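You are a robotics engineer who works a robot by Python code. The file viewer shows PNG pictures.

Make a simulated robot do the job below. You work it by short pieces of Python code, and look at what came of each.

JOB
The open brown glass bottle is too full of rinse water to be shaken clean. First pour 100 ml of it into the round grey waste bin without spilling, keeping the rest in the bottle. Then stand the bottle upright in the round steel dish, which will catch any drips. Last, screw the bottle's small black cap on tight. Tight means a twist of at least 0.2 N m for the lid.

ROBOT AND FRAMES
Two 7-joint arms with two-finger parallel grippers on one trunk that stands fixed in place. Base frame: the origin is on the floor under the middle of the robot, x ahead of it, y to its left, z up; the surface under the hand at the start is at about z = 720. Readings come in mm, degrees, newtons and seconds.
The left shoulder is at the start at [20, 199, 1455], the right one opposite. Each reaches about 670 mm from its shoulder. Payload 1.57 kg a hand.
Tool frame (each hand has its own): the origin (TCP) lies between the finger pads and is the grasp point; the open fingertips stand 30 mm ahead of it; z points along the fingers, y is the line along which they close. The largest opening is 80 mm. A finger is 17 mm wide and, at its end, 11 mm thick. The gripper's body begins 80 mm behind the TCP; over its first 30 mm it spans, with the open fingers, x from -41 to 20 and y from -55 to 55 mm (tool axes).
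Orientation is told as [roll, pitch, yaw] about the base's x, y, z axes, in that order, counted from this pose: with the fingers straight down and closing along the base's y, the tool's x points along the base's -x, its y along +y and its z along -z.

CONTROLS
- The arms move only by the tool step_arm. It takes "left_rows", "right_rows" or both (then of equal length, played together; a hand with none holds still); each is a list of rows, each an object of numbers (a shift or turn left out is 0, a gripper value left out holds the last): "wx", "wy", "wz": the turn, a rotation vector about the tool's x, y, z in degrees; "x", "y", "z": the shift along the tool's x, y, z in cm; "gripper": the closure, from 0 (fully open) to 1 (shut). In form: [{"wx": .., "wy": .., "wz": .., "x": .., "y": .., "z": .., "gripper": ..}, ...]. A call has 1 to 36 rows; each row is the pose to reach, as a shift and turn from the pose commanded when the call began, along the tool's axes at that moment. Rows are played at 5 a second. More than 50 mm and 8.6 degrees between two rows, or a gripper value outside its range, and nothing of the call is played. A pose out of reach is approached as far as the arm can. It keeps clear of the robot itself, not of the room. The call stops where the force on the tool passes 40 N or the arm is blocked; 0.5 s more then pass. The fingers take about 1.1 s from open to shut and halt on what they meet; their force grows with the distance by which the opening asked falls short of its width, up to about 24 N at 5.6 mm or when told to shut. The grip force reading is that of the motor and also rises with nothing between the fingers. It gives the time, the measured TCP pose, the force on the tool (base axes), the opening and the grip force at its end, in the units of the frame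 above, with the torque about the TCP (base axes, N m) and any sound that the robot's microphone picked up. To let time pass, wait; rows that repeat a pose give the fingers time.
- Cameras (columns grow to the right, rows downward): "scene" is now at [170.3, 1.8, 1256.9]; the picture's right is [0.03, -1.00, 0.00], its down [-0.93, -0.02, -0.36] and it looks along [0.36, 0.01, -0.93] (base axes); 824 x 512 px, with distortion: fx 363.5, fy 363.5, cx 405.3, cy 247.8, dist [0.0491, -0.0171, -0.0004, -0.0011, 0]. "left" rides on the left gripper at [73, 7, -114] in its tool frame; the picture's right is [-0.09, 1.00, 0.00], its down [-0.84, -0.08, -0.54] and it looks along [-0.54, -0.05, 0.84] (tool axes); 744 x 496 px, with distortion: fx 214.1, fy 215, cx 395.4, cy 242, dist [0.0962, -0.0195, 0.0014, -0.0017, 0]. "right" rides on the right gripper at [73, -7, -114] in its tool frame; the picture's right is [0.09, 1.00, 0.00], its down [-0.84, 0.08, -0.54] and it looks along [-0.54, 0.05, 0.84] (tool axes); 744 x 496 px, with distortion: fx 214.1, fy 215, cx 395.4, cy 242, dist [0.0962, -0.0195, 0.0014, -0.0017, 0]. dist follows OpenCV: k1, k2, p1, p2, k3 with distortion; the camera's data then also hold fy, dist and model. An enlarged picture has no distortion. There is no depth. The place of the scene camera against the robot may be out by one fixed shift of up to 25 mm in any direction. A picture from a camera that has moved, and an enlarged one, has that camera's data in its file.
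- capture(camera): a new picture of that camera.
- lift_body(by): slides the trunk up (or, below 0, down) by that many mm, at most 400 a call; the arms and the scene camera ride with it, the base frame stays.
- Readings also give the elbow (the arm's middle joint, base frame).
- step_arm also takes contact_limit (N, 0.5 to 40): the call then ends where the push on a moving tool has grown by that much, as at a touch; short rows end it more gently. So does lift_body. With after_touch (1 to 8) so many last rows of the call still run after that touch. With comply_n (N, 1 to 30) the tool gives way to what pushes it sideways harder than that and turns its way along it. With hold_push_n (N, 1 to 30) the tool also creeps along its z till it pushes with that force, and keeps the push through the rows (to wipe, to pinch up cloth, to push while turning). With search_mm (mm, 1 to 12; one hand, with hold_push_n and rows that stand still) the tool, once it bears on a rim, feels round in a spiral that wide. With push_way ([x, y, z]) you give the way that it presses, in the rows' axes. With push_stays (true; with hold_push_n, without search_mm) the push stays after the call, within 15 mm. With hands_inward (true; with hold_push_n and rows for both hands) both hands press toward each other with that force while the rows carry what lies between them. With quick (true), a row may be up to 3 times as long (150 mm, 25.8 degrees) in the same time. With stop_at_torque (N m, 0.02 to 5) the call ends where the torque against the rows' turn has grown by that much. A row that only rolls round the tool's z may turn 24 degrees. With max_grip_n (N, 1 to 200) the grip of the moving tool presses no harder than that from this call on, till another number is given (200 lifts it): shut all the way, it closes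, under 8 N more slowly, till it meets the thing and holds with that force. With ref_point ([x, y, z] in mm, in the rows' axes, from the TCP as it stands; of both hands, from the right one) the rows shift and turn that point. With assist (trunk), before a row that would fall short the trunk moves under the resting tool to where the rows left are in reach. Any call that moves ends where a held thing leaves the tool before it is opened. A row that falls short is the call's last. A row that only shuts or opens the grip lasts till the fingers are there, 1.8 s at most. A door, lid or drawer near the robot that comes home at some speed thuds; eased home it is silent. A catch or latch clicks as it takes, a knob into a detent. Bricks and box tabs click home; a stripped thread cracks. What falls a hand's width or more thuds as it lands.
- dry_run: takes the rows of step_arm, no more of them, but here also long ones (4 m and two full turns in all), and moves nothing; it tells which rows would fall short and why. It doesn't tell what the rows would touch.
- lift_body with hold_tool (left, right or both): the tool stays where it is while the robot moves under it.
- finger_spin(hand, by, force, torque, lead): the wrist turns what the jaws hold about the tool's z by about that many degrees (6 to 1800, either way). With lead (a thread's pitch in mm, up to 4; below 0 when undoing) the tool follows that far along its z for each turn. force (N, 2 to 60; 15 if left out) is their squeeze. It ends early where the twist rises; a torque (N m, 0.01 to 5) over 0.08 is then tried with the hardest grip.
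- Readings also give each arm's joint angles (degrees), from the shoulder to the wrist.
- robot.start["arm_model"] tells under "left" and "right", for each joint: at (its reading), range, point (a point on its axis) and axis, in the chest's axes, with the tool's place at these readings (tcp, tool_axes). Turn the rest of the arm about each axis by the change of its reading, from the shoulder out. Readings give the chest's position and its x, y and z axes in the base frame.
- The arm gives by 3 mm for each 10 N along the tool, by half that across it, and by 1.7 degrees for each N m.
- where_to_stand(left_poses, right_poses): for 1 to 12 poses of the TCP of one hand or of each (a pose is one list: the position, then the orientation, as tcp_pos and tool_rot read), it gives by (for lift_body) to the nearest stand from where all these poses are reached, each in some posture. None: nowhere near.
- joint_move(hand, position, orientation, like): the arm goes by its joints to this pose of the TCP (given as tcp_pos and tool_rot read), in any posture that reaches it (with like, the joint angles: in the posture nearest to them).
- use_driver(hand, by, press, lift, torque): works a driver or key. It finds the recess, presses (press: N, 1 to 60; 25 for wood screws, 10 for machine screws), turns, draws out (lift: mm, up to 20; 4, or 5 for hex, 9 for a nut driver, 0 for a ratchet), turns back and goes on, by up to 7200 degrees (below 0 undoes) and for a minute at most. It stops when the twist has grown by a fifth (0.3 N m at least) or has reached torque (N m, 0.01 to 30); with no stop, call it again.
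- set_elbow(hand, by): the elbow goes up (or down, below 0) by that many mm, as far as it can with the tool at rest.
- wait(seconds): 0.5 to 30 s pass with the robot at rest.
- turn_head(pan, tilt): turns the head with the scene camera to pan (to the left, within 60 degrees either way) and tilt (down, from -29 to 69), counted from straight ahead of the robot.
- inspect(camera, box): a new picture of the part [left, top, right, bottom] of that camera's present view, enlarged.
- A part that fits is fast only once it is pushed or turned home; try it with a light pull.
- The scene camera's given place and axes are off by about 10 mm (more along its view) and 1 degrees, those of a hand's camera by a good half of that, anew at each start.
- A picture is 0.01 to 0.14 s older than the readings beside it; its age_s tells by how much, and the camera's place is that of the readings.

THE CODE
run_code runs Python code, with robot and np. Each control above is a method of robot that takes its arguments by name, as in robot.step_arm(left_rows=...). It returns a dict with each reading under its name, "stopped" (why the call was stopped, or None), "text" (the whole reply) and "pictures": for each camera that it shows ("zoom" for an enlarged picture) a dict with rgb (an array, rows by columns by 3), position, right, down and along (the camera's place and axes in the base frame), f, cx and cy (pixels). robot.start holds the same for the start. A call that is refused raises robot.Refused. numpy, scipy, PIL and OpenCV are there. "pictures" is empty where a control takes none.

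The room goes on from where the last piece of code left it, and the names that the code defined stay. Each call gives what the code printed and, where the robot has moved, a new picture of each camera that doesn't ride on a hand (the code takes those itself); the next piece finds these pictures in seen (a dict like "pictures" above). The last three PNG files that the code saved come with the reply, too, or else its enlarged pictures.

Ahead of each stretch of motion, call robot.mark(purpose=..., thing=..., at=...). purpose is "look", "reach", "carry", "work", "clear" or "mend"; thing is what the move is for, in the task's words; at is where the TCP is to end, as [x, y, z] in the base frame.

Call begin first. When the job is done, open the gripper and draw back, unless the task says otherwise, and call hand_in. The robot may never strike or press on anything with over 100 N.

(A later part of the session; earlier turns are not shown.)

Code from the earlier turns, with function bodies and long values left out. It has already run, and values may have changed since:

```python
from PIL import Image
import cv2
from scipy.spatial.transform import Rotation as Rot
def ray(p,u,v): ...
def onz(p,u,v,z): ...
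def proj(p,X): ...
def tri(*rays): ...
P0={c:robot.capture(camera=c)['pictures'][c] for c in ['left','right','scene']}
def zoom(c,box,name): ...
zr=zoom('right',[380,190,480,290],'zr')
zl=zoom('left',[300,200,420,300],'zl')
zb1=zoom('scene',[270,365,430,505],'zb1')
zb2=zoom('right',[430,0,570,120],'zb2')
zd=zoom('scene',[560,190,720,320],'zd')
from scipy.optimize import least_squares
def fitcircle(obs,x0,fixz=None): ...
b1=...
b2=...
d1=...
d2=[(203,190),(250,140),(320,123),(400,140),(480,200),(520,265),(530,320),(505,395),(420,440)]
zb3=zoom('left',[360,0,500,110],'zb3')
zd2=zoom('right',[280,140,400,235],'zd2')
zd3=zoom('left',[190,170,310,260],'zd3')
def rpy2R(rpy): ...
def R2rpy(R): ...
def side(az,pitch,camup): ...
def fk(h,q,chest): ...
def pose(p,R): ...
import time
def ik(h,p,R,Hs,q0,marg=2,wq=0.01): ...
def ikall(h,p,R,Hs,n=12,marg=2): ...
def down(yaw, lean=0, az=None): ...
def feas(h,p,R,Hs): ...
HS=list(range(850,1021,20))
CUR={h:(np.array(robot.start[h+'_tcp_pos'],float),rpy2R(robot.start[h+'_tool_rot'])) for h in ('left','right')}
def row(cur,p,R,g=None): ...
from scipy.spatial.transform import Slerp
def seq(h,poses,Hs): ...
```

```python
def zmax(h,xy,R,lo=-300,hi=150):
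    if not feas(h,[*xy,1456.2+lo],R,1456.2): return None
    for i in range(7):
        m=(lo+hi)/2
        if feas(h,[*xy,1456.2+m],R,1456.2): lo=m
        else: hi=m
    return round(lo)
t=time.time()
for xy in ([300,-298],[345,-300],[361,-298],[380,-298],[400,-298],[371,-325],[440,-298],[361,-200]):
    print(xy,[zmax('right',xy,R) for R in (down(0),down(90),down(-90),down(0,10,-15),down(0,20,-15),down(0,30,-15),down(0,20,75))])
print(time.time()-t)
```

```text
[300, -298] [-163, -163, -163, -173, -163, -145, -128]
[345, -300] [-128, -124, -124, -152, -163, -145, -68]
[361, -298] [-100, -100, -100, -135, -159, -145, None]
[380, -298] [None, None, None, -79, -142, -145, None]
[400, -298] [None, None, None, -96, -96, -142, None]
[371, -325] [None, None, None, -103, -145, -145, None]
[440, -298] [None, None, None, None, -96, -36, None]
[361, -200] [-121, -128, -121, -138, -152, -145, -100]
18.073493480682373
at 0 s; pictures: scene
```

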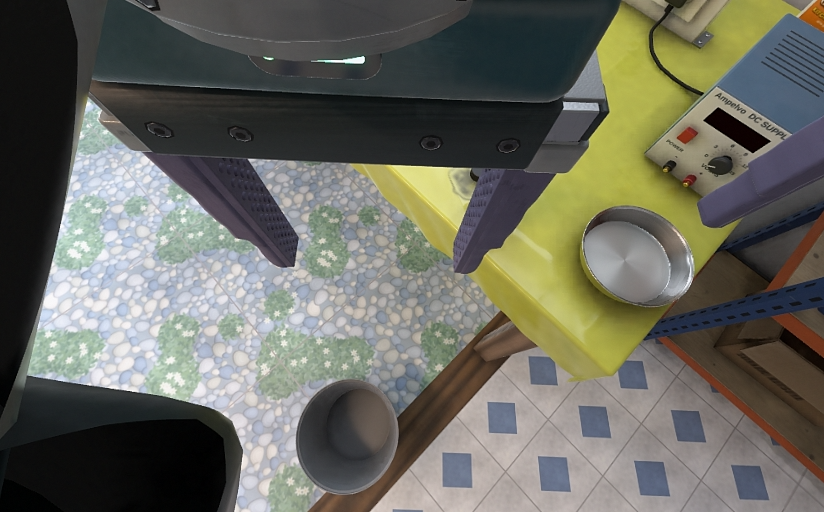

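```python
H0=1456.2
for xy in ([361,-298],[370,-296],[378,-296],[386,-298],[395,-302]):
    zs=list(range(-160,-19,20))
    ps=[([*xy,H0-300],down(0))]+[([*xy,H0+z],down(0)) for z in zs]
    print(xy,robot.dry_run(right_rows=seq('right',ps,H0))['text'][:200])
    print('   ',''.join('#' if feas('right',[*xy,H0+z],down(0),H0) else '.' for z in range(-400,0,20)))
print([-300]+zs)
for Hs in (950,1000,1030):
  for lean in (15,20,25,30):
    print(Hs,lean,robot.dry_run(right_rows=seq('right',[([440,-180,800],down(11,lean)),([505,-102,753],down(11,lean))],Hs))['text'][:200])
```

```text
[361, -298] right hand would fall short: row 5, 6, 7, 8, 9 (row 5: the arm would meet the robot's body; short by 15.0 mm and 0.0 degrees; the last pose is in reach with the trunk moved by 100.0 mm; with assist th
    ....############....
[370, -296] right hand would fall short: row 5, 6, 7, 8, 9 (row 5: the arm would meet the robot's body; short by 10.0 mm and 0.0 degrees; the last pose is in reach with the trunk moved by 100.0 mm; with assist th
    .....#########......
[378, -296] right hand would fall short: row 5, 6, 7, 8, 9 (row 5: the arm would meet the robot's body; short by 8.0 mm and 0.0 degrees; the last pose is in reach with the trunk moved by 100.0 mm; with assist the
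    .......######.......
[386, -298] right hand would fall short: row 5, 6, 7, 8, 9 (row 5: the arm would meet the robot's body; short by 6.0 mm and 0.0 degrees; the last pose is in reach with the trunk moved by 100.0 mm; with assist the
    .......######.......
[395, -302] right hand would fall short: row 5, 6, 7, 8, 9 (row 5: the arm would meet the robot's body; short by 5.0 mm and 0.0 degrees; the last pose is in reach with the trunk moved by 100.0 mm; with assist the
    .......######.......
[-300, -160, -140, -120, -100, -80, -60, -40, -20]
950 15 every row is in reach
950 20 every row is in reach
950 25 every row is in reach
950 30 every row is in reach
1000 15 every row is in reach
1000 20 every row is in reach
1000 25 every row is in reach
1000 30 every row is in reach
1030 15 every row is in reach
1030 20 every row is in reach
1030 25 every row is in reach
1030 30 every row is in reach
at 0 s; pictures: scene
```

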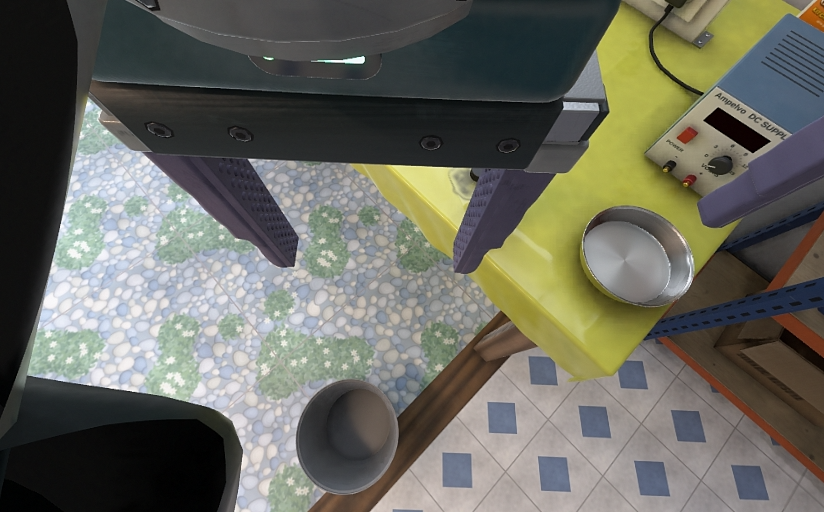

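```python
from scipy.interpolate import PchipInterpolator
from scipy.spatial.transform import RotationSpline
def path(cur,wps,n=None,vmax=40,wmax=7.5,ease=0.3):
    P=np.array([cur[0]]+[w[0] for w in wps],float);Rs=Rot.from_matrix([cur[1]]+[w[1] for w in wps])
    d=np.maximum(np.linalg.norm(np.diff(P,axis=0),axis=1)/vmax,np.degrees((Rs[:-1].inv()*Rs[1:]).magnitude())/wmax)+1e-6
    s=np.r_[0,np.cumsum(d)];fp=PchipInterpolator(s,P);fr=Slerp(s,Rs)
    u=np.linspace(0,s[-1],400);PP=fp(u);RR=fr(u)
    c=np.r_[0,np.cumsum(np.maximum(np.linalg.norm(np.diff(PP,axis=0),axis=1)/vmax,np.degrees((RR[:-1].inv()*RR[1:]).magnitude())/wmax)+1e-9)]
    if n is None:n=max(2,int(np.ceil(c[-1]/(1-ease))))
    t=np.linspace(0,1,1001);v=np.clip(np.minimum(t,1-t)/max(ease,1e-3),0,1);v=v*v*(3-2*v);e=np.cumsum(v);e=(e-e[0])/(e[-1]-e[0])
    uu=np.clip(np.interp(np.interp(np.arange(1,n+1)/n,t,e)*c[-1],c,u),0,s[-1])
    return [(fp(x),fr(x).as_matrix()) for x in uu]
def rows(h,ps,g=None):
    return [row(CUR[h],p,R,(g[i] if isinstance(g,(list,np.ndarray)) else g)) for i,(p,R) in enumerate(ps)]
LAST=robot.start
def sync(r,hands=('left','right')):
    for h in hands: CUR[h]=(np.array(r[h+'_tcp_pos'],float),rpy2R(r[h+'_tool_rot']))
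def go(L=None,Rt=None,gl=None,gr=None,dry=False,show=True,**kw):
    global LAST
    a={}
    if L is not None:a['left_rows']=rows('left',L,gl)
    if Rt is not None:a['right_rows']=rows('right',Rt,gr)
    if dry:
        t=robot.dry_run(**a)['text'];print(t);return t
    r=robot.step_arm(**a,**kw);LAST=r
    for h,ps in (('left',L),('right',Rt)):
        if ps is None:continue
        if r['stopped'] or np.linalg.norm(np.array(r[h+'_tcp_pos'])-ps[-1][0])>6: sync(r,[h])
        else: CUR[h]=(np.array(ps[-1][0]),ps[-1][1])
    if show:print(r['text'])
    return r
AZ=-55;PIT=20
Lp=path(CUR['left'],[([389,-60,1212],side(AZ,PIT,False))],n=15)
Rp=path(CUR['right'],[([430,-275,1456-155],down(0,20,0))],n=15)
go(Lp,Rp,dry=True)
print(ik('left',Lp[-1][0],Lp[-1][1],1456,robot.start['left_joint angles']))
```

```text
left hand would fall short: row 4 (row 4: the arm would meet the robot's body; short by 17.0 mm and 7.0 degrees; another posture of the arm reaches the last pose; with assist the robot looks for a place from which the rows are in reach)
(array([ 14.1,   9.8, -33.2, 104.5,  41.4, -44.1, -24.5]), np.float64(0.008232671328688141))
at 0 s; pictures: scene
```

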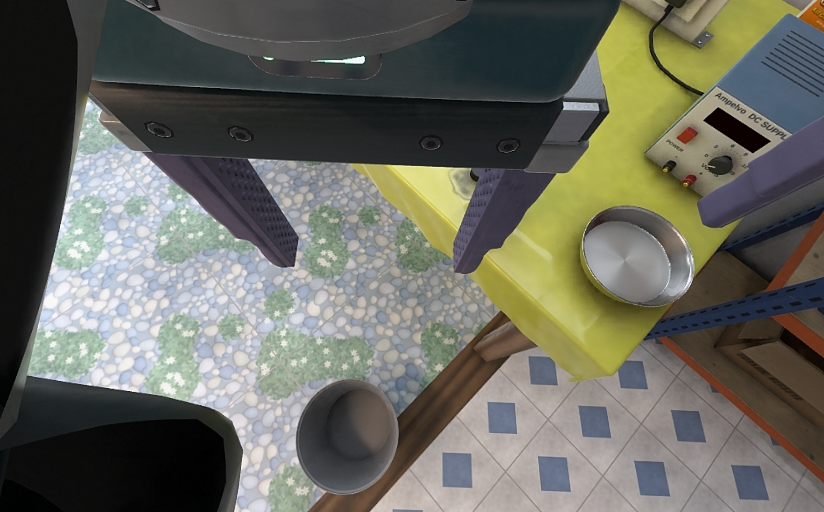

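```python
def wpath(cur,wps,n=None,off=210,**k):
    ps=path((cur[0]-off*cur[1][:,2],cur[1]),[(np.array(p,float)-off*R[:,2],R) for p,R in wps],n,**k)
    return [(p+off*R[:,2],R) for p,R in ps]
def steps(h,ps):
    a=[CUR[h]]+ps
    return max(np.linalg.norm(a[i+1][0]-a[i][0]) for i in range(len(ps))),max(np.degrees(Rot.from_matrix(a[i][1].T@a[i+1][1]).magnitude()) for i in range(len(ps)))
Lp=wpath(CUR['left'],[([389,-60,1212],side(AZ,PIT,False))],n=16)
Rp=path(CUR['right'],[([430,-275,1456-155],down(0,20,0))],n=16)
print(steps('left',Lp),steps('right',Rp))
go(Lp,Rp,dry=True)
```

```text
(np.float64(22.651251676877553), np.float64(7.756284839379256)) (np.float64(24.94361626442638), np.float64(1.7857506823236577))
every row is in reach
at 0 s; pictures: scene
```

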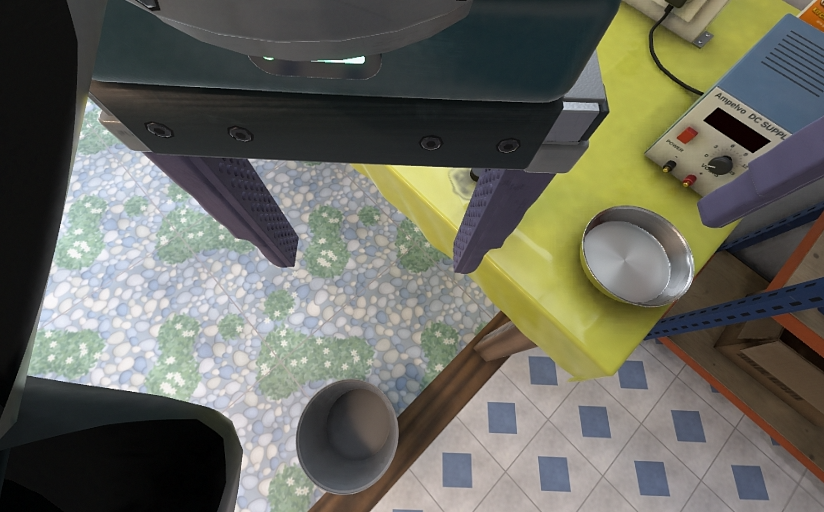

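```python
def rel(p,Hs): return np.array(p,float)+[0,0,H0-Hs]
W=[Lp[4],Lp[8],Lp[-1],(rel([437,-128,805],1056),side(AZ,PIT,False)),(rel([430,-120,835],1056),side(AZ,PIT,False)),
   (rel([330,-30,815],1056),side(AZ,PIT,False)),(rel([270,10,700],1056),side(AZ,PIT,False)),(rel([160,80,600],1056),side(AZ,PIT+10,False)),
   (rel([60,160,520],1056),side(AZ,PIT+35,False)),(rel([20,205,370],956),side(AZ,PIT+60,False)),(rel([10,215,330],956),side(AZ,PIT+90,False))]
go(W,dry=True)
q=robot.start['left_joint angles']
for p,R in W:
    q,e=ik('left',p,R,H0,q);print(q,round(e,1),fk('left',q,np.zeros(3))[2][3])
```

```text
every row is in reach
[  8.   -5.5 -33.9 105.3  -0.4 -98.2  23. ] 0.0 [  74.4  161.5 -231.4]
[ 10.9   1.6 -33.3 105.5  12.6 -71.5   6.4] 0.0 [  86.7  191.5 -231.1]
[ 16.3  12.9 -36.9 104.5  41.  -41.3 -20.1] 0.0 [ 106.5  237.2 -221.3]
[ 28.7  -2.  -40.6  78.5  40.6 -34.5 -24.4] 0.0 [ 152.2  173.5 -199.5]
[ 27.9  -0.8 -38.6  88.   36.4 -42.2 -19. ] 0.0 [ 150.1  179.1 -201.5]
[  2.7  20.7 -33.7 122.4  37.4 -43.4 -17.1] 0.0 [  52.7  269.8 -227.6]
[ -2.7  38.4 -52.2 106.8  40.4  -4.5 -20. ] 0.0 [  26.6  331.4 -200.8]
[-15.   45.5 -59.6  93.3  35.8  14.4 -21.6] 0.0 [ -14.9  353.6 -181. ]
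[-34.1  41.7 -42.7  87.   29.7  -0.2 -27.5] 0.0 [ -70.9  344.7 -168.5]
[-36.1  29.4 -31.3  82.1   9.1 -27.4 -20.8] 0.0 [ -88.4  304.6 -187.1]
[-17.2  10.1 -35.7  55.3  -9.8 -55.1 -10.7] 0.0 [ -30.   226.  -233.8]
at 0 s; pictures: scene
```

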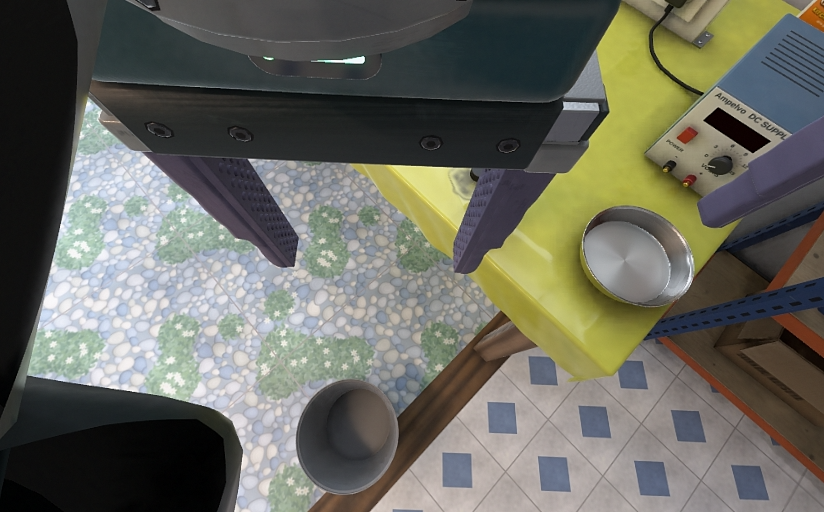

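```python
robot.mark(purpose='reach',thing='brown glass bottle',at=[389,-60,812])
r=go(Lp,Rp)
def cap(c,name=None):
    p=robot.capture(camera=c)['pictures'][c]
    if name:Image.fromarray(p['rgb']).save(name+'.png')
    return p
P1={c:cap(c,c+'1' if c!='scene' else None) for c in ('left','right','scene')}
```

```text
time_s: 3.7
left_tcp_pos: [387.7, -60.2, 1211.7]
left_tool_rot: [-0.3, -70.0, -54.5]
left_contact_force: [-0.1, 0.3, -0.1]
left_moment: [-0.03, -0.02, 0.01]
left_grip_width: 80.0
left_grasp_force: 0.0
left_joint angles: [16.5, 12.9, -37.1, 104.5, 40.5, -41.4, -19.3]
left_elbow: [106.7, 236.6, 1236.1]
right_tcp_pos: [428.9, -275.0, 1300.4]
right_tool_rot: [-0.2, -20.1, 0.2]
right_contact_force: [-0.2, 0.6, 0.2]
right_moment: [0.0, -0.03, -0.03]
right_grip_width: 80.2
right_grasp_force: 0.0
right_joint angles: [61.8, 47.2, -37.7, 95.5, 59.9, -103.9, 29.7]
right_elbow: [183.7, -367.0, 1395.4]
left joints allow a turn about the tool's z of: [320.0, -80.0]
right joints allow a turn about the tool's z of: [150.0, -200.0]
trunk travel left (down, up): [-830.0, 410.0]
chest position: [-0.2, -0.2, 1456.6]
chest axes: [[1.0, 0.0, 0.0], [0.0, 1.0, 0.0], [0.0, 0.0, 1.0]]
head pan, tilt: [1.4, 68.8]
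at 4 s; pictures: scene, left1.png, right1.png
```

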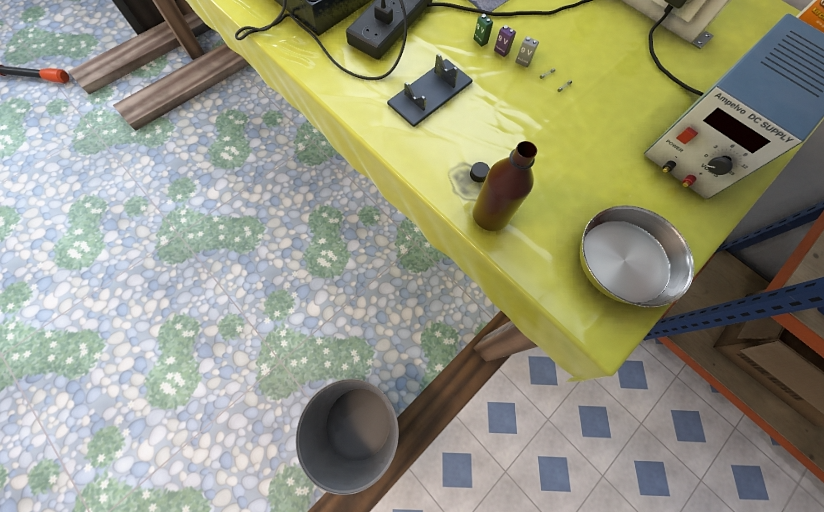

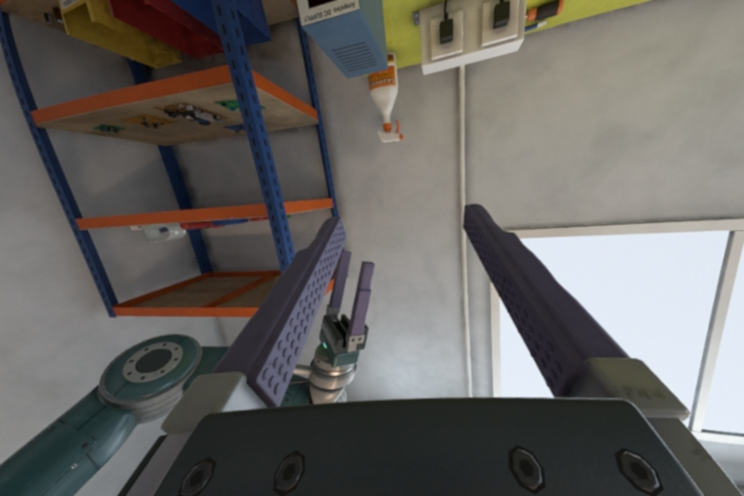

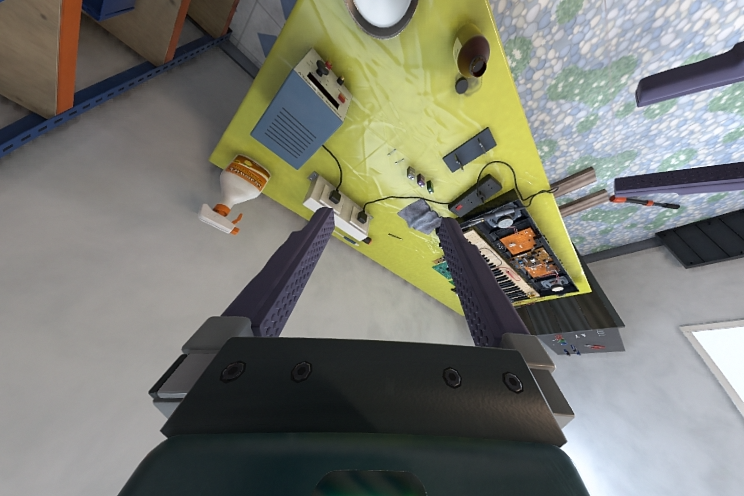

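```python
zs1=zoom('scene',[430,135,580,235],'zs1')
zr1=zoom('right',[420,15,520,100],'zr1')
zl1=zoom('left',[240,240,440,410],'zl1')
```

```text
at 4 s; pictures: zs1.png, zr1.png, zl1.png
```

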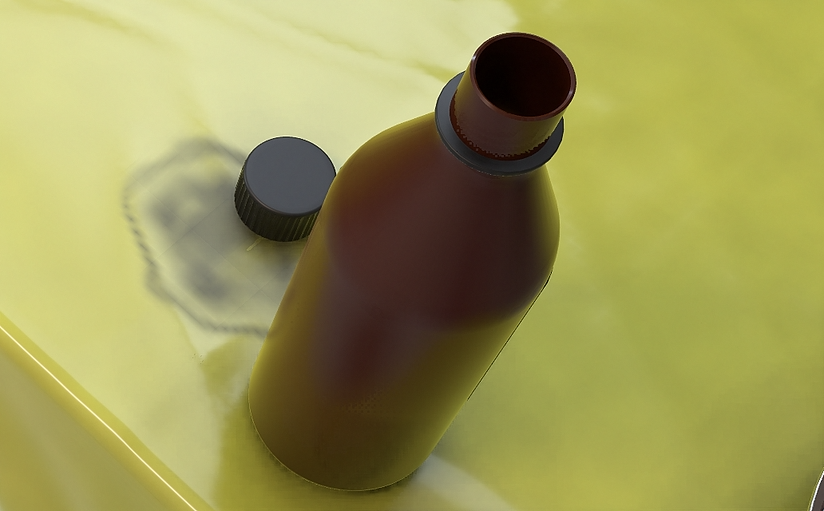

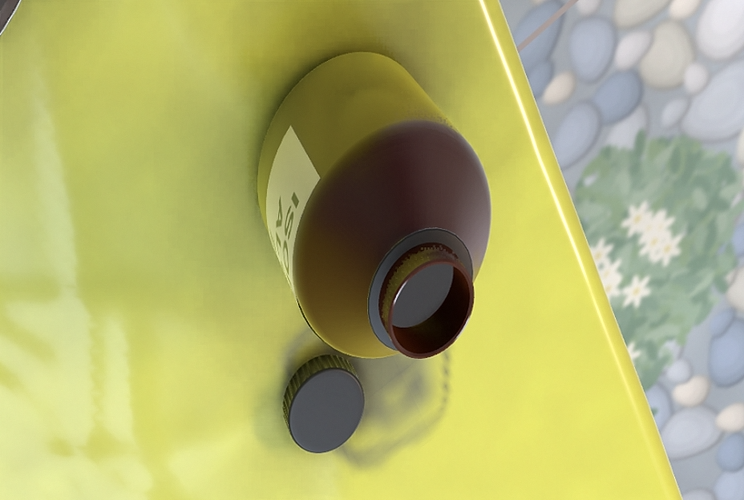

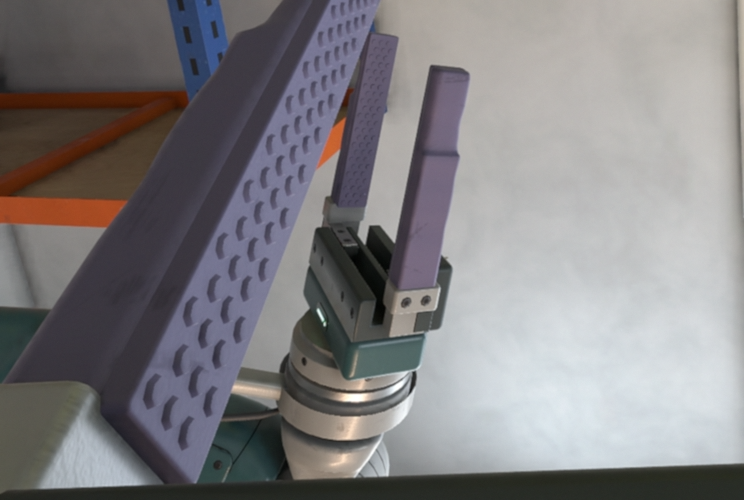

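```python
bs=[(249,400),(258,435),(290,468),(330,487),(365,490),(400,480),(425,460)]
ms=[(470,70),(485,42),(517,32),(555,45),(576,80),(565,108),(530,120),(490,105)]
cs=[(244,175),(258,148),(290,137),(322,148),(336,172),(320,205),(290,214),(258,203)]
br=[(258,185),(268,130),(300,82),(335,57),(365,52),(395,62)]
mr=[(387,322),(400,283),(425,261),(448,257),(468,272),(474,295),(458,335),(420,358),(395,346)]
cr=[(289,418),(300,386),(330,368),(355,376),(365,402),(352,437),(320,453),(297,442)]
print('scene base',fitcircle([(zs1,bs)],[445,-130,30,720],720))
print('right base',fitcircle([(zr1,br)],[445,-130,30,720],720))
for z in (880,885,890): print(fitcircle([(zs1,ms)],[445,-130,12,z],z),fitcircle([(zr1,mr)],[445,-130,12,z],z))
print('cap',fitcircle([(zs1,cs)],[505,-100,12,738],738),fitcircle([(zr1,cr)],[505,-100,12,738],738))
print('cap bottom',fitcircle([(zs1,[(234,200),(240,219),(255,233),(280,241),(305,237)])],[505,-100,12,720],720))
print('two right views mouth',fitcircle([(zr1,mr),(zr,[(342,377),(352,357),(375,349),(398,354),(409,372),(400,392),(377,400),(353,394)])],[445,-130,12,880]))
```

```text
scene base (array([ 443. , -133.1,   31.3,  720. ]), np.float64(0.21033175044936522))
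right base (array([ 446.8, -134. ,   29.7,  720. ]), np.float64(0.10320907221263814))
(array([ 450.8, -141.1,   12.7,  880. ]), np.float64(0.15584223634302072)) (array([ 446.3, -132.7,   12.2,  880. ]), np.float64(0.09734514138867005))
(array([ 447.1, -139.2,   12.5,  885. ]), np.float64(0.15377700647730322)) (array([ 445. , -134.1,   12.1,  885. ]), np.float64(0.09637941720908082))
(array([ 443.3, -137.3,   12.4,  890. ]), np.float64(0.15171177680581227)) (array([ 443.8, -135.6,   11.9,  890. ]), np.float64(0.09541369004324515))
cap (array([ 515.4, -115.2,   14.9,  738. ]), np.float64(0.3901839831707398)) (array([ 517.9, -118.3,   14.7,  738. ]), np.float64(0.22976680449955023))
cap bottom (array([-64427.4,  37718.4,  75149.5,    720. ]), np.float64(3.140712134934283))
two right views mouth (array([ 446.5, -132.2,   12.2,  879.2]), np.float64(0.270995182688629))
at 4 s; pictures: none, as the robot has not moved
```

```python
def lift(by,**k):
    global LAST
    z0=LAST['chest position'][2]
    r=robot.lift_body(by=by,**k);LAST=r
    for h in ('left','right'):
        p=CUR[h][0]+([0,0,by] if k.get('hold_tool') not in (h,'both') else [0,0,0])
        if np.linalg.norm(p-r[h+'_tcp_pos'])<4:CUR[h]=(p,CUR[h][1])
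        else:sync(r,[h])
    print(r['text']);return r
robot.mark(purpose='reach',thing='brown glass bottle',at=[389,-60,812])
r=lift(-400)
P2={c:cap(c,c+'2' if c!='scene' else None) for c in ('left','right','scene')}
```

```text
time_s: 9.1
left_tcp_pos: [388.3, -60.6, 812.8]
left_tool_rot: [-0.3, -70.0, -54.5]
left_contact_force: [0.0, 0.8, 0.4]
left_moment: [-0.01, -0.03, -0.02]
left_grip_width: 80.0
left_grasp_force: 0.0
left_joint angles: [16.4, 13.0, -37.1, 104.7, 40.4, -41.5, -19.1]
left_elbow: [105.7, 238.9, 837.7]
right_tcp_pos: [428.7, -274.1, 901.6]
right_tool_rot: [-0.2, -20.1, 0.2]
right_contact_force: [0.1, 0.7, 0.8]
right_moment: [0.0, 0.02, -0.01]
right_grip_width: 80.2
right_grasp_force: 0.0
right_joint angles: [62.0, 47.2, -37.8, 95.4, 60.0, -104.0, 29.7]
right_elbow: [184.2, -361.1, 990.1]
trunk travel left (down, up): [-430.0, 810.0]
chest position: [1.5, -0.2, 1056.2]
chest axes: [[1.0, 0.0, 0.0], [0.0, 1.0, 0.0], [0.0, 0.0, 1.0]]
head pan, tilt: [1.4, 68.8]
at 9 s; pictures: scene, left2.png, right2.png
```

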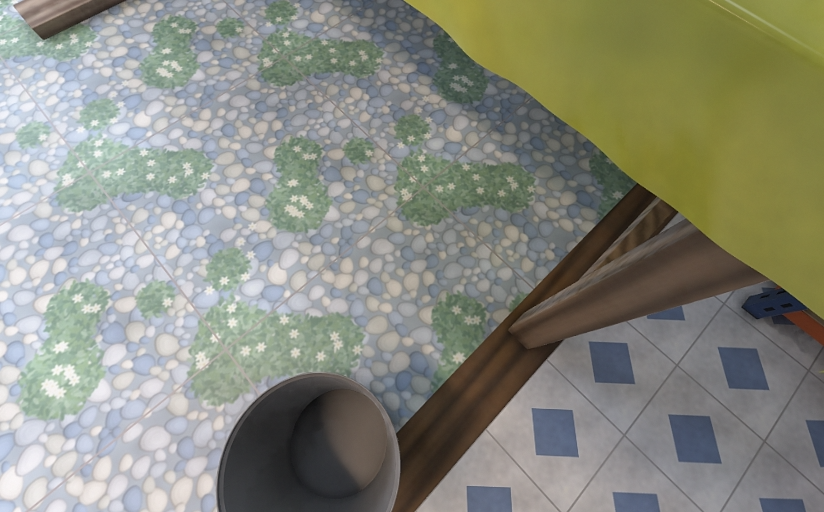

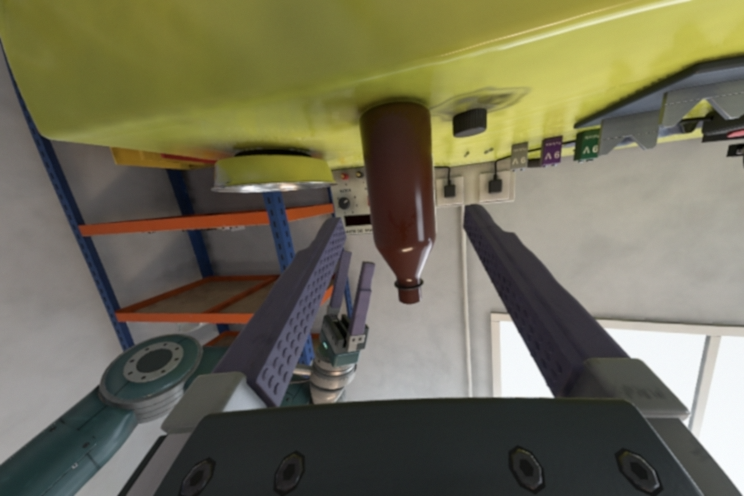

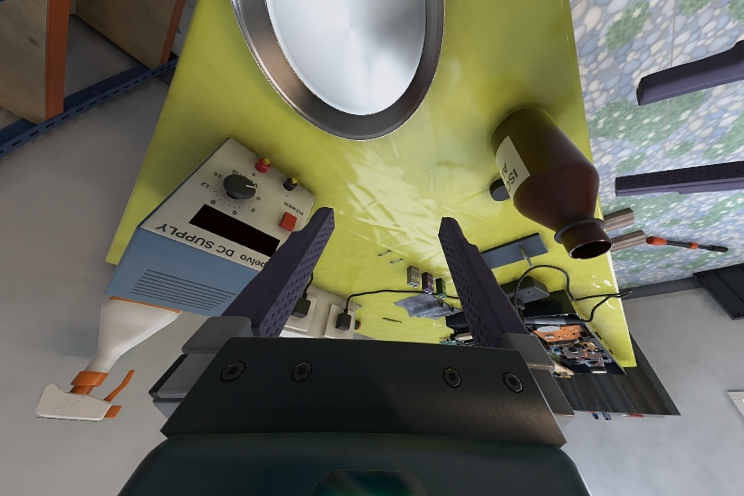

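```python
za=zoom('left',[320,85,500,205],'za')
zb=zoom('left',[320,195,500,315],'zb')
zc=zoom('right',[470,60,740,270],'zc')
zbin=zoom('scene',[205,360,425,511],'/tmp/zbin')
```

```text
at 9 s; pictures: zb.png, zc.png, zbin.png
```

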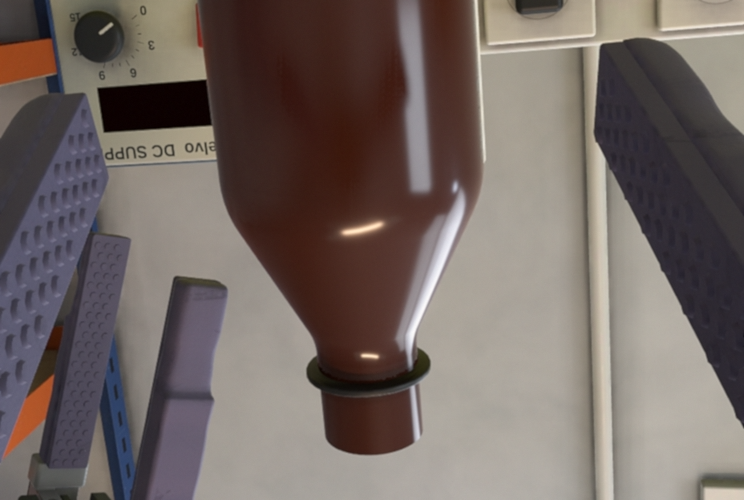

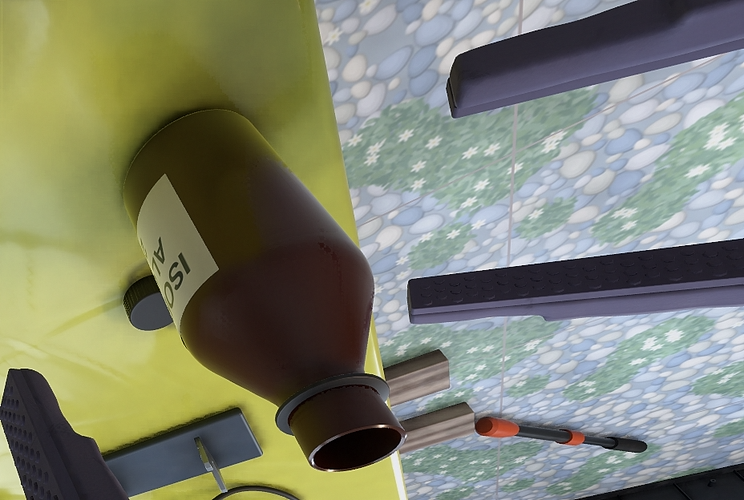

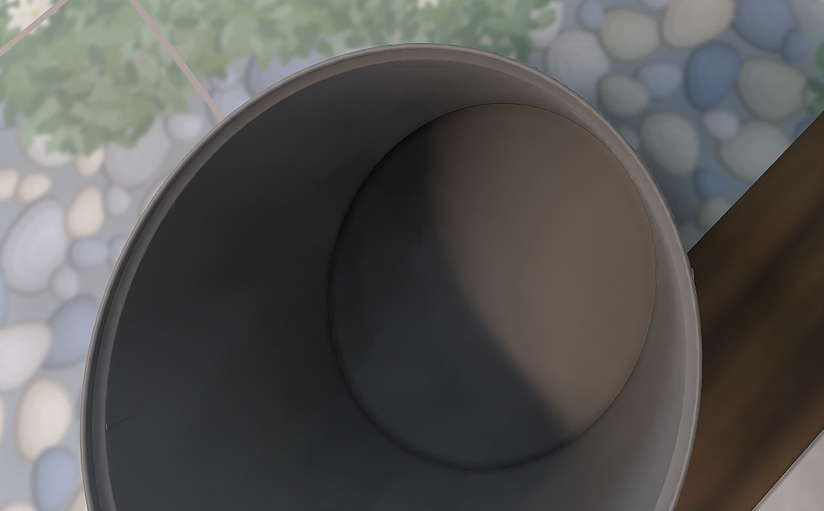

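View /workdir/runs/start0/za.png

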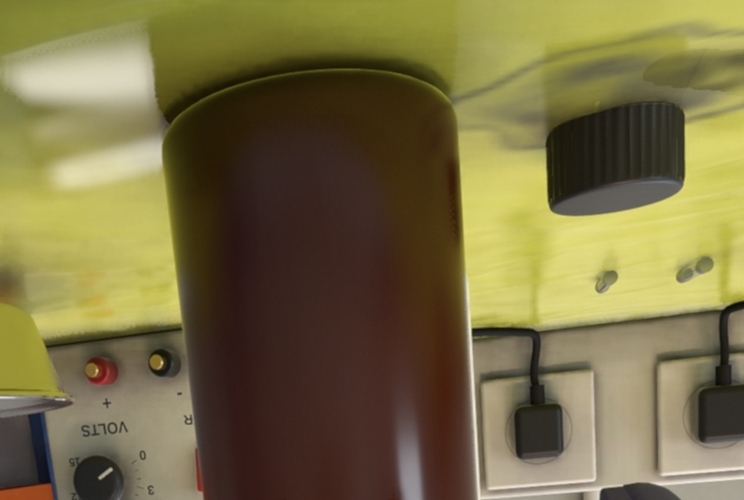

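```python
def near_axis(p,u,v,xy):
    o,d=ray(p,u,v);t=((np.array(xy)-o[:2])@d[:2])/(d[:2]@d[:2]);X=o+t*d
    n=np.array([-d[1],d[0]])/np.linalg.norm(d[:2])
    return np.array([(X[:2]-xy)@n,X[2]])
def on_cyl(p,u,v,xy,rad):
    o,d=ray(p,u,v);a=d[:2]@d[:2];oc=o[:2]-xy;b=oc@d[:2];c=oc@oc-rad**2
    t=(-b-np.sqrt(max(b*b-a*c,0)))/a;return o+t*d
mc=[(307,461),(322,444),(350,430),(385,425),(406,434),(395,452),(365,466),(330,472)]
print('mouth right',fitcircle([(zr1,mr),(zc,mc)],[445,-130,12,880]))
print('base right',fitcircle([(zc,[(125,185),(135,155),(165,125),(200,111),(235,111)])],[445,-130,30,720],720))
B=np.array([445,-133.5])
for a,b in [((163,150),(458,120)),((180,305),(466,270)),((201,480),(478,470))]: print(near_axis(za,*a,B),near_axis(za,*b,B))
for a,b in [((208,90),(481,70)),((219,180),(483,160)),((230,216),(477,200)),((270,277),(450,258)),((310,335),(420,322)),((317,355),(416,346)),((306,374),(432,364)),((322,400),(420,390)),((326,438),(423,430))]: print(near_axis(zb,*a,B),near_axis(zb,*b,B))
print('base z',on_cyl(za,320,70,B,30),'top z',on_cyl(zb,375,455,B,12),'ring',on_cyl(zb,370,397,B,15),on_cyl(zb,370,388,B,15))
C,e=tri(ray(za,616,196),ray(zr1,327,410),ray(zs1,290,175));print('cap top',C,e, tri(ray(za,616,196),ray(zl,361,298)))
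print(near_axis(za,546,170,C[:2]),near_axis(za,685,150,C[:2]),on_cyl(za,616,106,C[:2],15),on_cyl(za,616,183,C[:2],15))
b3=[(81,420),(100,305),(160,185),(260,92),(410,44),(540,72),(640,155),(690,265),(702,370),(685,480)]
print('bin',fitcircle([(zb1,b1),(zbin,b3)],[50,150,120,250]))
```

```text
mouth right (array([ 443.7, -133.9,   12.1,  886.7]), np.float64(0.986807974933636))
base right (array([ 442.9, -133.3,   29.1,  720. ]), np.float64(0.3435992377590817))
[-31.9 716.1] [ 34.5 716.2]
[-31.9 749. ] [ 34.8 747.3]
[-31.5 789. ] [ 35.5 792.2]
[-31.4 802.4] [ 35.8 802.9]
[-31.1 825. ] [ 35.3 825. ]
[-29.4 834.6] [ 33.4 835.2]
[-20.8 852.1] [ 26.  850.3]
[-11.8 869.3] [ 17.3 867.6]
[-10.5 875.1] [ 15.9 874.3]
[-13.8 880.1] [ 19.8 879.5]
[-10.2 888.1] [ 16.2 886.9]
[-10.  899.3] [ 16.3 898.6]
base z [ 431.7 -106.6  712.3] top z [ 440.7 -122.3  899.2] ring [ 438.8 -119.8  881.4] [ 439.  -119.8  879. ]
cap top [ 523.1 -115.   727.1] [np.float64(3.9611659105408887), np.float64(2.1759581263032786), np.float64(2.63116055051972)] (array([ 516.1, -103.3,  730.5]), [np.float64(0.9339349485308917), np.float64(0.9339349485310174)])
[-13.2 718.8] [ 20.3 719.9] [ 514.3 -102.8  710.8] [ 514.2 -102.9  727.7]
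bin (array([ 68.9, 136.4, 125.3, 257.8]), np.float64(2.9316018639228085))
at 9 s; pictures: none, as the robot has not moved
```

```python
def corr(p,o):
    Rc=np.stack([p['right'],p['down'],p['along']],1).astype(float)
    q={k:v for k,v in p.items()};q['position']=np.array(p['position'])+Rc@o[:3]
    Rn=Rc@cv2.Rodrigues(np.radians(o[3:6]))[0];q['right'],q['down'],q['along']=Rn.T;return q
def tp(r,h): return np.array(r[h+'_tcp_pos'],float),rpy2R(r[h+'_tool_rot'])
R2=LAST
def T(r,h,v): p,R=tp(r,h);return p+R@np.array(v,float)
# known points
KP=[('left',zb,T(R2,'left',[8.5,-40,30]),(86,94)),('left',zb,T(R2,'left',[-8.5,-40,30]),(108,178)),
    ('left',zb,T(R2,'left',[8.5,40,30]),(601,46)),('left',zb,T(R2,'left',[-8.5,40,30]),(596,133)),
    ('left',zb,T(R2,'right',[8.5,-40,30]),(93,235)),('left',zb,T(R2,'right',[-8.5,-40,30]),(130,237)),
    ('right',zr,T(robot.start,'right',[8.5,40,30]),(436,135)),('right',zr,T(robot.start,'right',[-8.5,40,30]),(414,236)),
    ('right',zd2,T(robot.start,'right',[8.5,-40,30]),(331,357)),('right',zd2,T(robot.start,'right',[-8.5,-40,30]),(338,445)),
    ('right',zc,T(R2,'left',[8.5,40,30]),(408,280)),('right',zc,T(R2,'left',[-8.5,40,30]),(410,309)),('right',zc,T(R2,'left',[-8.5,-40,30]),(453,118))]
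for c,p,X,uv in KP: print(c,proj(p,X)[0],uv)
m0=[(342,377),(352,357),(375,349),(398,354),(409,372),(400,392),(377,400),(353,394)]
CI=[('scene',zs1,'base',bs),('scene',zs1,'mouth',ms),('scene',zs1,'cap',cs),
    ('right',zr1,'base',br),('right',zr1,'mouth',mr),('right',zr1,'cap',cr),
    ('right',zr,'base',[(268,160),(272,140),(287,120),(305,109),(325,105),(355,111),(380,127)]),('right',zr,'mouth',m0),
    ('right',zc,'base',[(125,185),(135,155),(165,125),(200,111),(235,111)]),('right',zc,'mouth',mc),
    ('left',za,'base',[(172,122),(215,94),(270,76),(340,68),(400,74),(440,90)]),('left',zb,'mouth',[(332,446),(352,453),(375,455),(400,450),(418,440)]),
    ('left',za,'cap',[(560,213),(590,215),(630,210),(670,197),(660,177),(616,183),(570,196)]),
    ('left',zl,'cap',[(333,298),(342,282),(362,276),(382,283),(389,298),(380,314),(360,320),(340,313)]),
    ('scene',zd,'dish',d1),('scene',zd,'dishb',d2),
    ('right',zd2,'dish',[(159,230),(180,155),(240,95),(325,70),(420,92),(500,155),(550,285),(520,378),(460,428),(390,444),(200,345)]),
    ('right',zd2,'dishb',[(215,220),(240,140),(290,98),(340,87),(420,105),(490,160),(527,265),(490,350),(400,391),(250,320)]),
    ('left',zd3,'dish',[(150,220),(175,150),(230,116),(290,107),(400,140),(490,205),(550,335),(510,415),(415,443),(300,412),(200,330)]),
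    ('scene',zb1,'bin',b1),('scene',zbin,'bin',b3),('right',zb2,'bin',b2),
    ('left',zb3,'bin',[(161,240),(185,115),(240,30),(470,15),(515,85),(533,190),(500,335),(420,428),(325,455),(240,425),(180,345)])]
PT=[('scene',zd,'dishb',(357,276)),('right',zd2,'dishb',(374,251)),('left',zd3,'dishb',(395,259))]
names='bx by tz br mz mr cx cy cz cr dx dy dz dr dbz dbr nx ny nz nr'.split()
g0=np.array([445,-133,720,30,885,12,516,-112,738,15,371,-324,755,77,722,66,70,135,255,124.])
def circ(g):
    G=dict(zip(names,g))
    return dict(base=(G['bx'],G['by'],G['tz']+1,G['br']),mouth=(G['bx'],G['by'],G['mz'],G['mr']),cap=(G['cx'],G['cy'],G['cz'],G['cr']),dish=(G['dx'],G['dy'],G['dz'],G['dr']),dishb=(G['dx'],G['dy'],G['dbz'],G['dbr']),bin=(G['nx'],G['ny'],G['nz'],G['nr']))
TH=np.linspace(0,2*np.pi,361)
def cres(p,c,pts):
    X=np.stack([c[0]+c[3]*np.cos(TH),c[1]+c[3]*np.sin(TH),np.full_like(TH,c[2])],1);uv=proj(p,X);out=[]
    for q in pts:
        i=np.argmin(((0.5*(uv[1:]+uv[:-1])-q)**2).sum(1));t=uv[i+1]-uv[i];t/=np.linalg.norm(t);w=q-uv[i];out.append(t[0]*w[1]-t[1]*w[0])
    return np.array(out)
IDX=dict(left=0,right=6,scene=12)
def bares(x):
    C=circ(x[18:]);out=[]
    for c,p,X,uv in KP: out+=list((proj(corr(p,x[IDX[c]:IDX[c]+6]),X)[0]-uv)/p['f']/0.004)
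    for c,p,n,pts in CI: out+=list(cres(corr(p,x[IDX[c]:IDX[c]+6]),C[n],np.array(pts,float))/p['f']/0.003)
    for c,p,n,uv in PT: out+=list((proj(corr(p,x[IDX[c]:IDX[c]+6]),C[n][:3])[0]-uv)/p['f']/0.003)
    out+=list(x[:12]/np.tile([6,6,8,.7,.7,.7],2))+list(x[12:18]/[15,15,20,1,1,1])
    return np.array(out)
s=least_squares(bares,np.r_[np.zeros(18),g0],loss='soft_l1',diff_step=None)
OFF={c:s.x[i:i+6] for c,i in IDX.items()};G=dict(zip(names,s.x[18:]))
np.set_printoptions(precision=2)
print(OFF);print({k:round(float(v),1) for k,v in G.items()});print(np.std(s.fun),s.fun[:26])
print(np.sqrt(np.diag(np.linalg.inv(s.jac.T@s.jac))))
```

```text
left [77.3 89.1] (86, 94)
left [ 98.5 171.3] (108, 178)
left [534.3  50.4] (601, 46)
left [530.5 136.8] (596, 133)
left [ 77.5 231.5] (93, 235)
left [115.1 236.8] (130, 237)
right [483.7 128.7] (436, 135)
right [457.9 227.2] (414, 236)
right [380.8 345.2] (331, 357)
right [385.1 455.8] (338, 445)
right [433.5 267.5] (408, 280)
right [437.9 298.7] (410, 309)
right [490.4 103.2] (453, 118)
{'left': array([-2.14, -1.49, 13.66, -0.09, -1.09,  0.22]), 'right': array([ 5.45, -0.12, -3.25,  0.38,  0.28, -0.18]), 'scene': array([-6.69,  3.85, 20.76, -0.04,  0.85, -1.11])}
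{'bx': 436.7, 'by': -128.3, 'tz': 720.6, 'br': 28.9, 'mz': 888.2, 'mr': 12.0, 'cx': 510.2, 'cy': -111.6, 'cz': 735.1, 'cr': 14.8, 'dx': 363.4, 'dy': -314.7, 'dz': 765.8, 'dr': 73.6, 'dbz': 737.0, 'dbr': 62.4, 'nx': 74.9, 'ny': 119.0, 'nz': 272.6, 'nr': 119.3}
0.7260868185495868 [ 0.04 -1.65  0.53 -0.25 -3.75 -1.04 -4.03  1.23 -0.19  0.18  0.3   1.08  0.11  1.2  -0.18  0.1   2.35 -0.09  2.04  4.28 -0.67 -1.67  0.14 -0.9
 -0.07  0.26]
[0.55 0.57 0.98 0.1  0.12 0.13 0.61 0.4  0.63 0.07 0.11 0.1  1.69 1.91 1.45 0.17 0.16 0.17 0.42 0.54 0.77 0.48 0.49 0.19 0.87 0.85 0.67 0.35 1.01
 1.23 2.27 0.45 2.63 0.52 1.23 2.2  5.93 1.  ]
at 9 s; pictures: none, as the robot has not moved
```

```python
def ortho(p,z,x0,x1,y0,y1,res):
    xs=np.arange(x0,x1,res);ys=np.arange(y0,y1,res);XX,YY=np.meshgrid(xs,ys,indexing='ij')
    X=np.stack([XX.ravel(),YY.ravel(),np.full(XX.size,z)],1).astype(float)
    uv=proj(p,X);d=X-p['position'];ok=(d@p['along'])/np.linalg.norm(d,axis=1)>0.5
    uv[~ok]=-10
    return cv2.remap(p['rgb'],uv[:,0].reshape(XX.shape).astype('f4'),uv[:,1].reshape(XX.shape).astype('f4'),cv2.INTER_CUBIC)
ext=(-200,1000,-800,1100,3.0)
ref=P1['scene'];refc=corr(ref,OFF['scene']);Oref=ortho(refc,0,*ext)
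def gray(a): g=cv2.cvtColor(a,cv2.COLOR_RGB2GRAY).astype('f4');return cv2.GaussianBlur(g,(0,0),1.2)-cv2.GaussianBlur(g,(0,0),12)
FM=[]
for c,p in (('scene',P2['scene']),('left',P0['left']),('right',P0['right']),('right',P1['right']),('right',P2['right'])):
    pc=corr(p,OFF[c]);O=ortho(pc,0,*ext);a,b=gray(Oref),gray(O);n=0
    for i in range(40,a.shape[0]-40,30):
        for j in range(40,a.shape[1]-40,30):
            if (Oref[i-20:i+21,j-20:j+21].sum(2)==0).any() or (O[i-24:i+25,j-24:j+25].sum(2)==0).any():continue
            pa=Oref[i-20:i+21,j-20:j+21].astype(int)
            if ((pa[...,0]-pa[...,2])>22).mean()>0.05:continue
            m=cv2.matchTemplate(b[i-34:i+35,j-34:j+35],a[i-20:i+21,j-20:j+21],cv2.TM_CCOEFF_NORMED)
            k,l=np.unravel_index(m.argmax(),m.shape)
            if m.max()<0.8 or min(k,l)<1 or max(k,l)>27:continue
            dk=.5*(m[k-1,l]-m[k+1,l])/(m[k-1,l]-2*m[k,l]+m[k+1,l]);dl=.5*(m[k,l-1]-m[k,l+1])/(m[k,l-1]-2*m[k,l]+m[k,l+1])
            Xa=[ext[0]+3*i,ext[2]+3*j,0];Xb=[ext[0]+3*(i+k-14+dk),ext[2]+3*(j+l-14+dl),0]
            FM.append((c,p,proj(refc,Xa)[0],proj(pc,Xb)[0]));n+=1
    print(c,n)
def camray(p,uv):
    o,d=ray(p,*uv);return np.linalg.solve(np.stack([p['right'],p['down'],p['along']],1),d)
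FG={}
for c,p,ua,ub in FM: FG.setdefault(id(p),[c,p,[],[]]);FG[id(p)][2].append(camray(ref,ua));FG[id(p)][3].append(ub)
def fres(x):
    out=[];rc=corr(ref,x[12:18]);M=np.stack([rc['right'],rc['down'],rc['along']],1)
    for c,p,da,ub in FG.values():
        d=np.array(da)@M.T;X=rc['position']-d*(rc['position'][2]/d[:,2:3])
        out+=list(((proj(corr(p,x[IDX[c]:IDX[c]+6]),X)-np.array(ub))/p['f']/0.004).ravel())
    return np.array(out)
s=least_squares(lambda x:np.r_[bares(x),fres(x)],s.x,loss='soft_l1')
OFF={c:s.x[i:i+6] for c,i in IDX.items()};G=dict(zip(names,s.x[18:]))
print(OFF);print({k:round(float(v),1) for k,v in G.items()});print(np.std(bares(s.x)),np.std(fres(s.x)),s.fun[:26])
C=circ(s.x[18:])
for c,p,n,pts in CI: print(c,n,cres(corr(p,OFF[c]),C[n],np.array(pts,float)).round(0))
zdl=zoom('left',[200,125,350,215],'zdl')
```

```text
scene 92
left 111
right 104
right 23
right 7
{'left': array([-2.37, -1.86, 11.31, -0.23, -0.87,  0.34]), 'right': array([ 5.24, -0.19, -4.75,  0.31,  0.15,  0.17]), 'scene': array([-9.25,  1.54, 20.52, -0.23,  1.03, -1.  ])}
{'bx': 437.1, 'by': -127.8, 'tz': 719.4, 'br': 28.6, 'mz': 889.0, 'mr': 12.0, 'cx': 511.3, 'cy': -110.5, 'cz': 734.6, 'cr': 14.8, 'dx': 364.4, 'dy': -316.4, 'dz': 762.9, 'dr': 74.3, 'dbz': 733.6, 'dbr': 63.2, 'nx': 75.8, 'ny': 121.2, 'nz': 271.6, 'nr': 119.5}
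0.9214867172516303 0.7234546840818867 [ 0.39 -1.06  0.78 -0.07 -5.64 -0.41 -5.81  1.35 -0.62 -0.11 -0.19  0.75  0.35  0.91  0.24 -0.35  3.68  0.54  3.45  4.65 -1.33 -3.06 -0.5  -2.35
 -1.71 -0.62]
scene base [ 3.  2. -2. -2. -1.  1.  3.]
scene mouth [ 2.  0. -1. -2. -3. -1. -0.  0.]
scene cap [-2. -5. -3.  1.  1. -1. -0.  1.]
right base [ 1. -1. -4. -3. -3. -0.]
right mouth [ 1. -0. -1. -1. -2. -0. -0.  2.  1.]
right cap [-2. -1. -1. -0.  2.  3.  1. -2.]
right base [2. 3. 4. 4. 3. 1. 4.]
right mouth [ 1.  3.  2.  1. -1. -1. -3. -3.]
right base [-1. -1. -1. -2.  2.]
right mouth [ 2. -1. -0. -1. -0.  1.  0.  1.]
left base [ 2. -0.  1.  1. -1. -2.]
left mouth [-1.  1.  0.  1.  1.]
left cap [ 1.  1.  1. -1.  2.  1.  1.]
left cap [ 1. -2. -1.  0. -1. -1.  1.  3.]
scene dish [ 1.  2.  2.  1.  0.  0.  1.  2.  3. -0.  1. -1. -3. -2.]
scene dishb [-1.  1.  0.  0. -1.  0.  1.  2. -0.]
right dish [ 1. -1. -1.  2.  2.  1.  1. -0. -1. -2. -4.]
right dishb [-1.  1.  3.  2. -1. -1. -0. -2. -1. -0.]
left dish [-0. -2. -2. -0. -3. -0.  2.  1.  1. -1. -4.]
scene bin [-2. -2. -3. -3. -1. -3.  1.  4.  6.  2.  2. -1.]
scene bin [-1. -0.  0. -1. -2. -1.  3.  2.  2.  2.]
right bin [-0. -2. -3. -2. -2. -2. -0.  0. -0. -1. -1.  0.  0. -0.]
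left bin [-2. -3. -2.  8.  7.  3.  2.  1.  0.  2.  1.]
at 9 s; pictures: zdl.png
```

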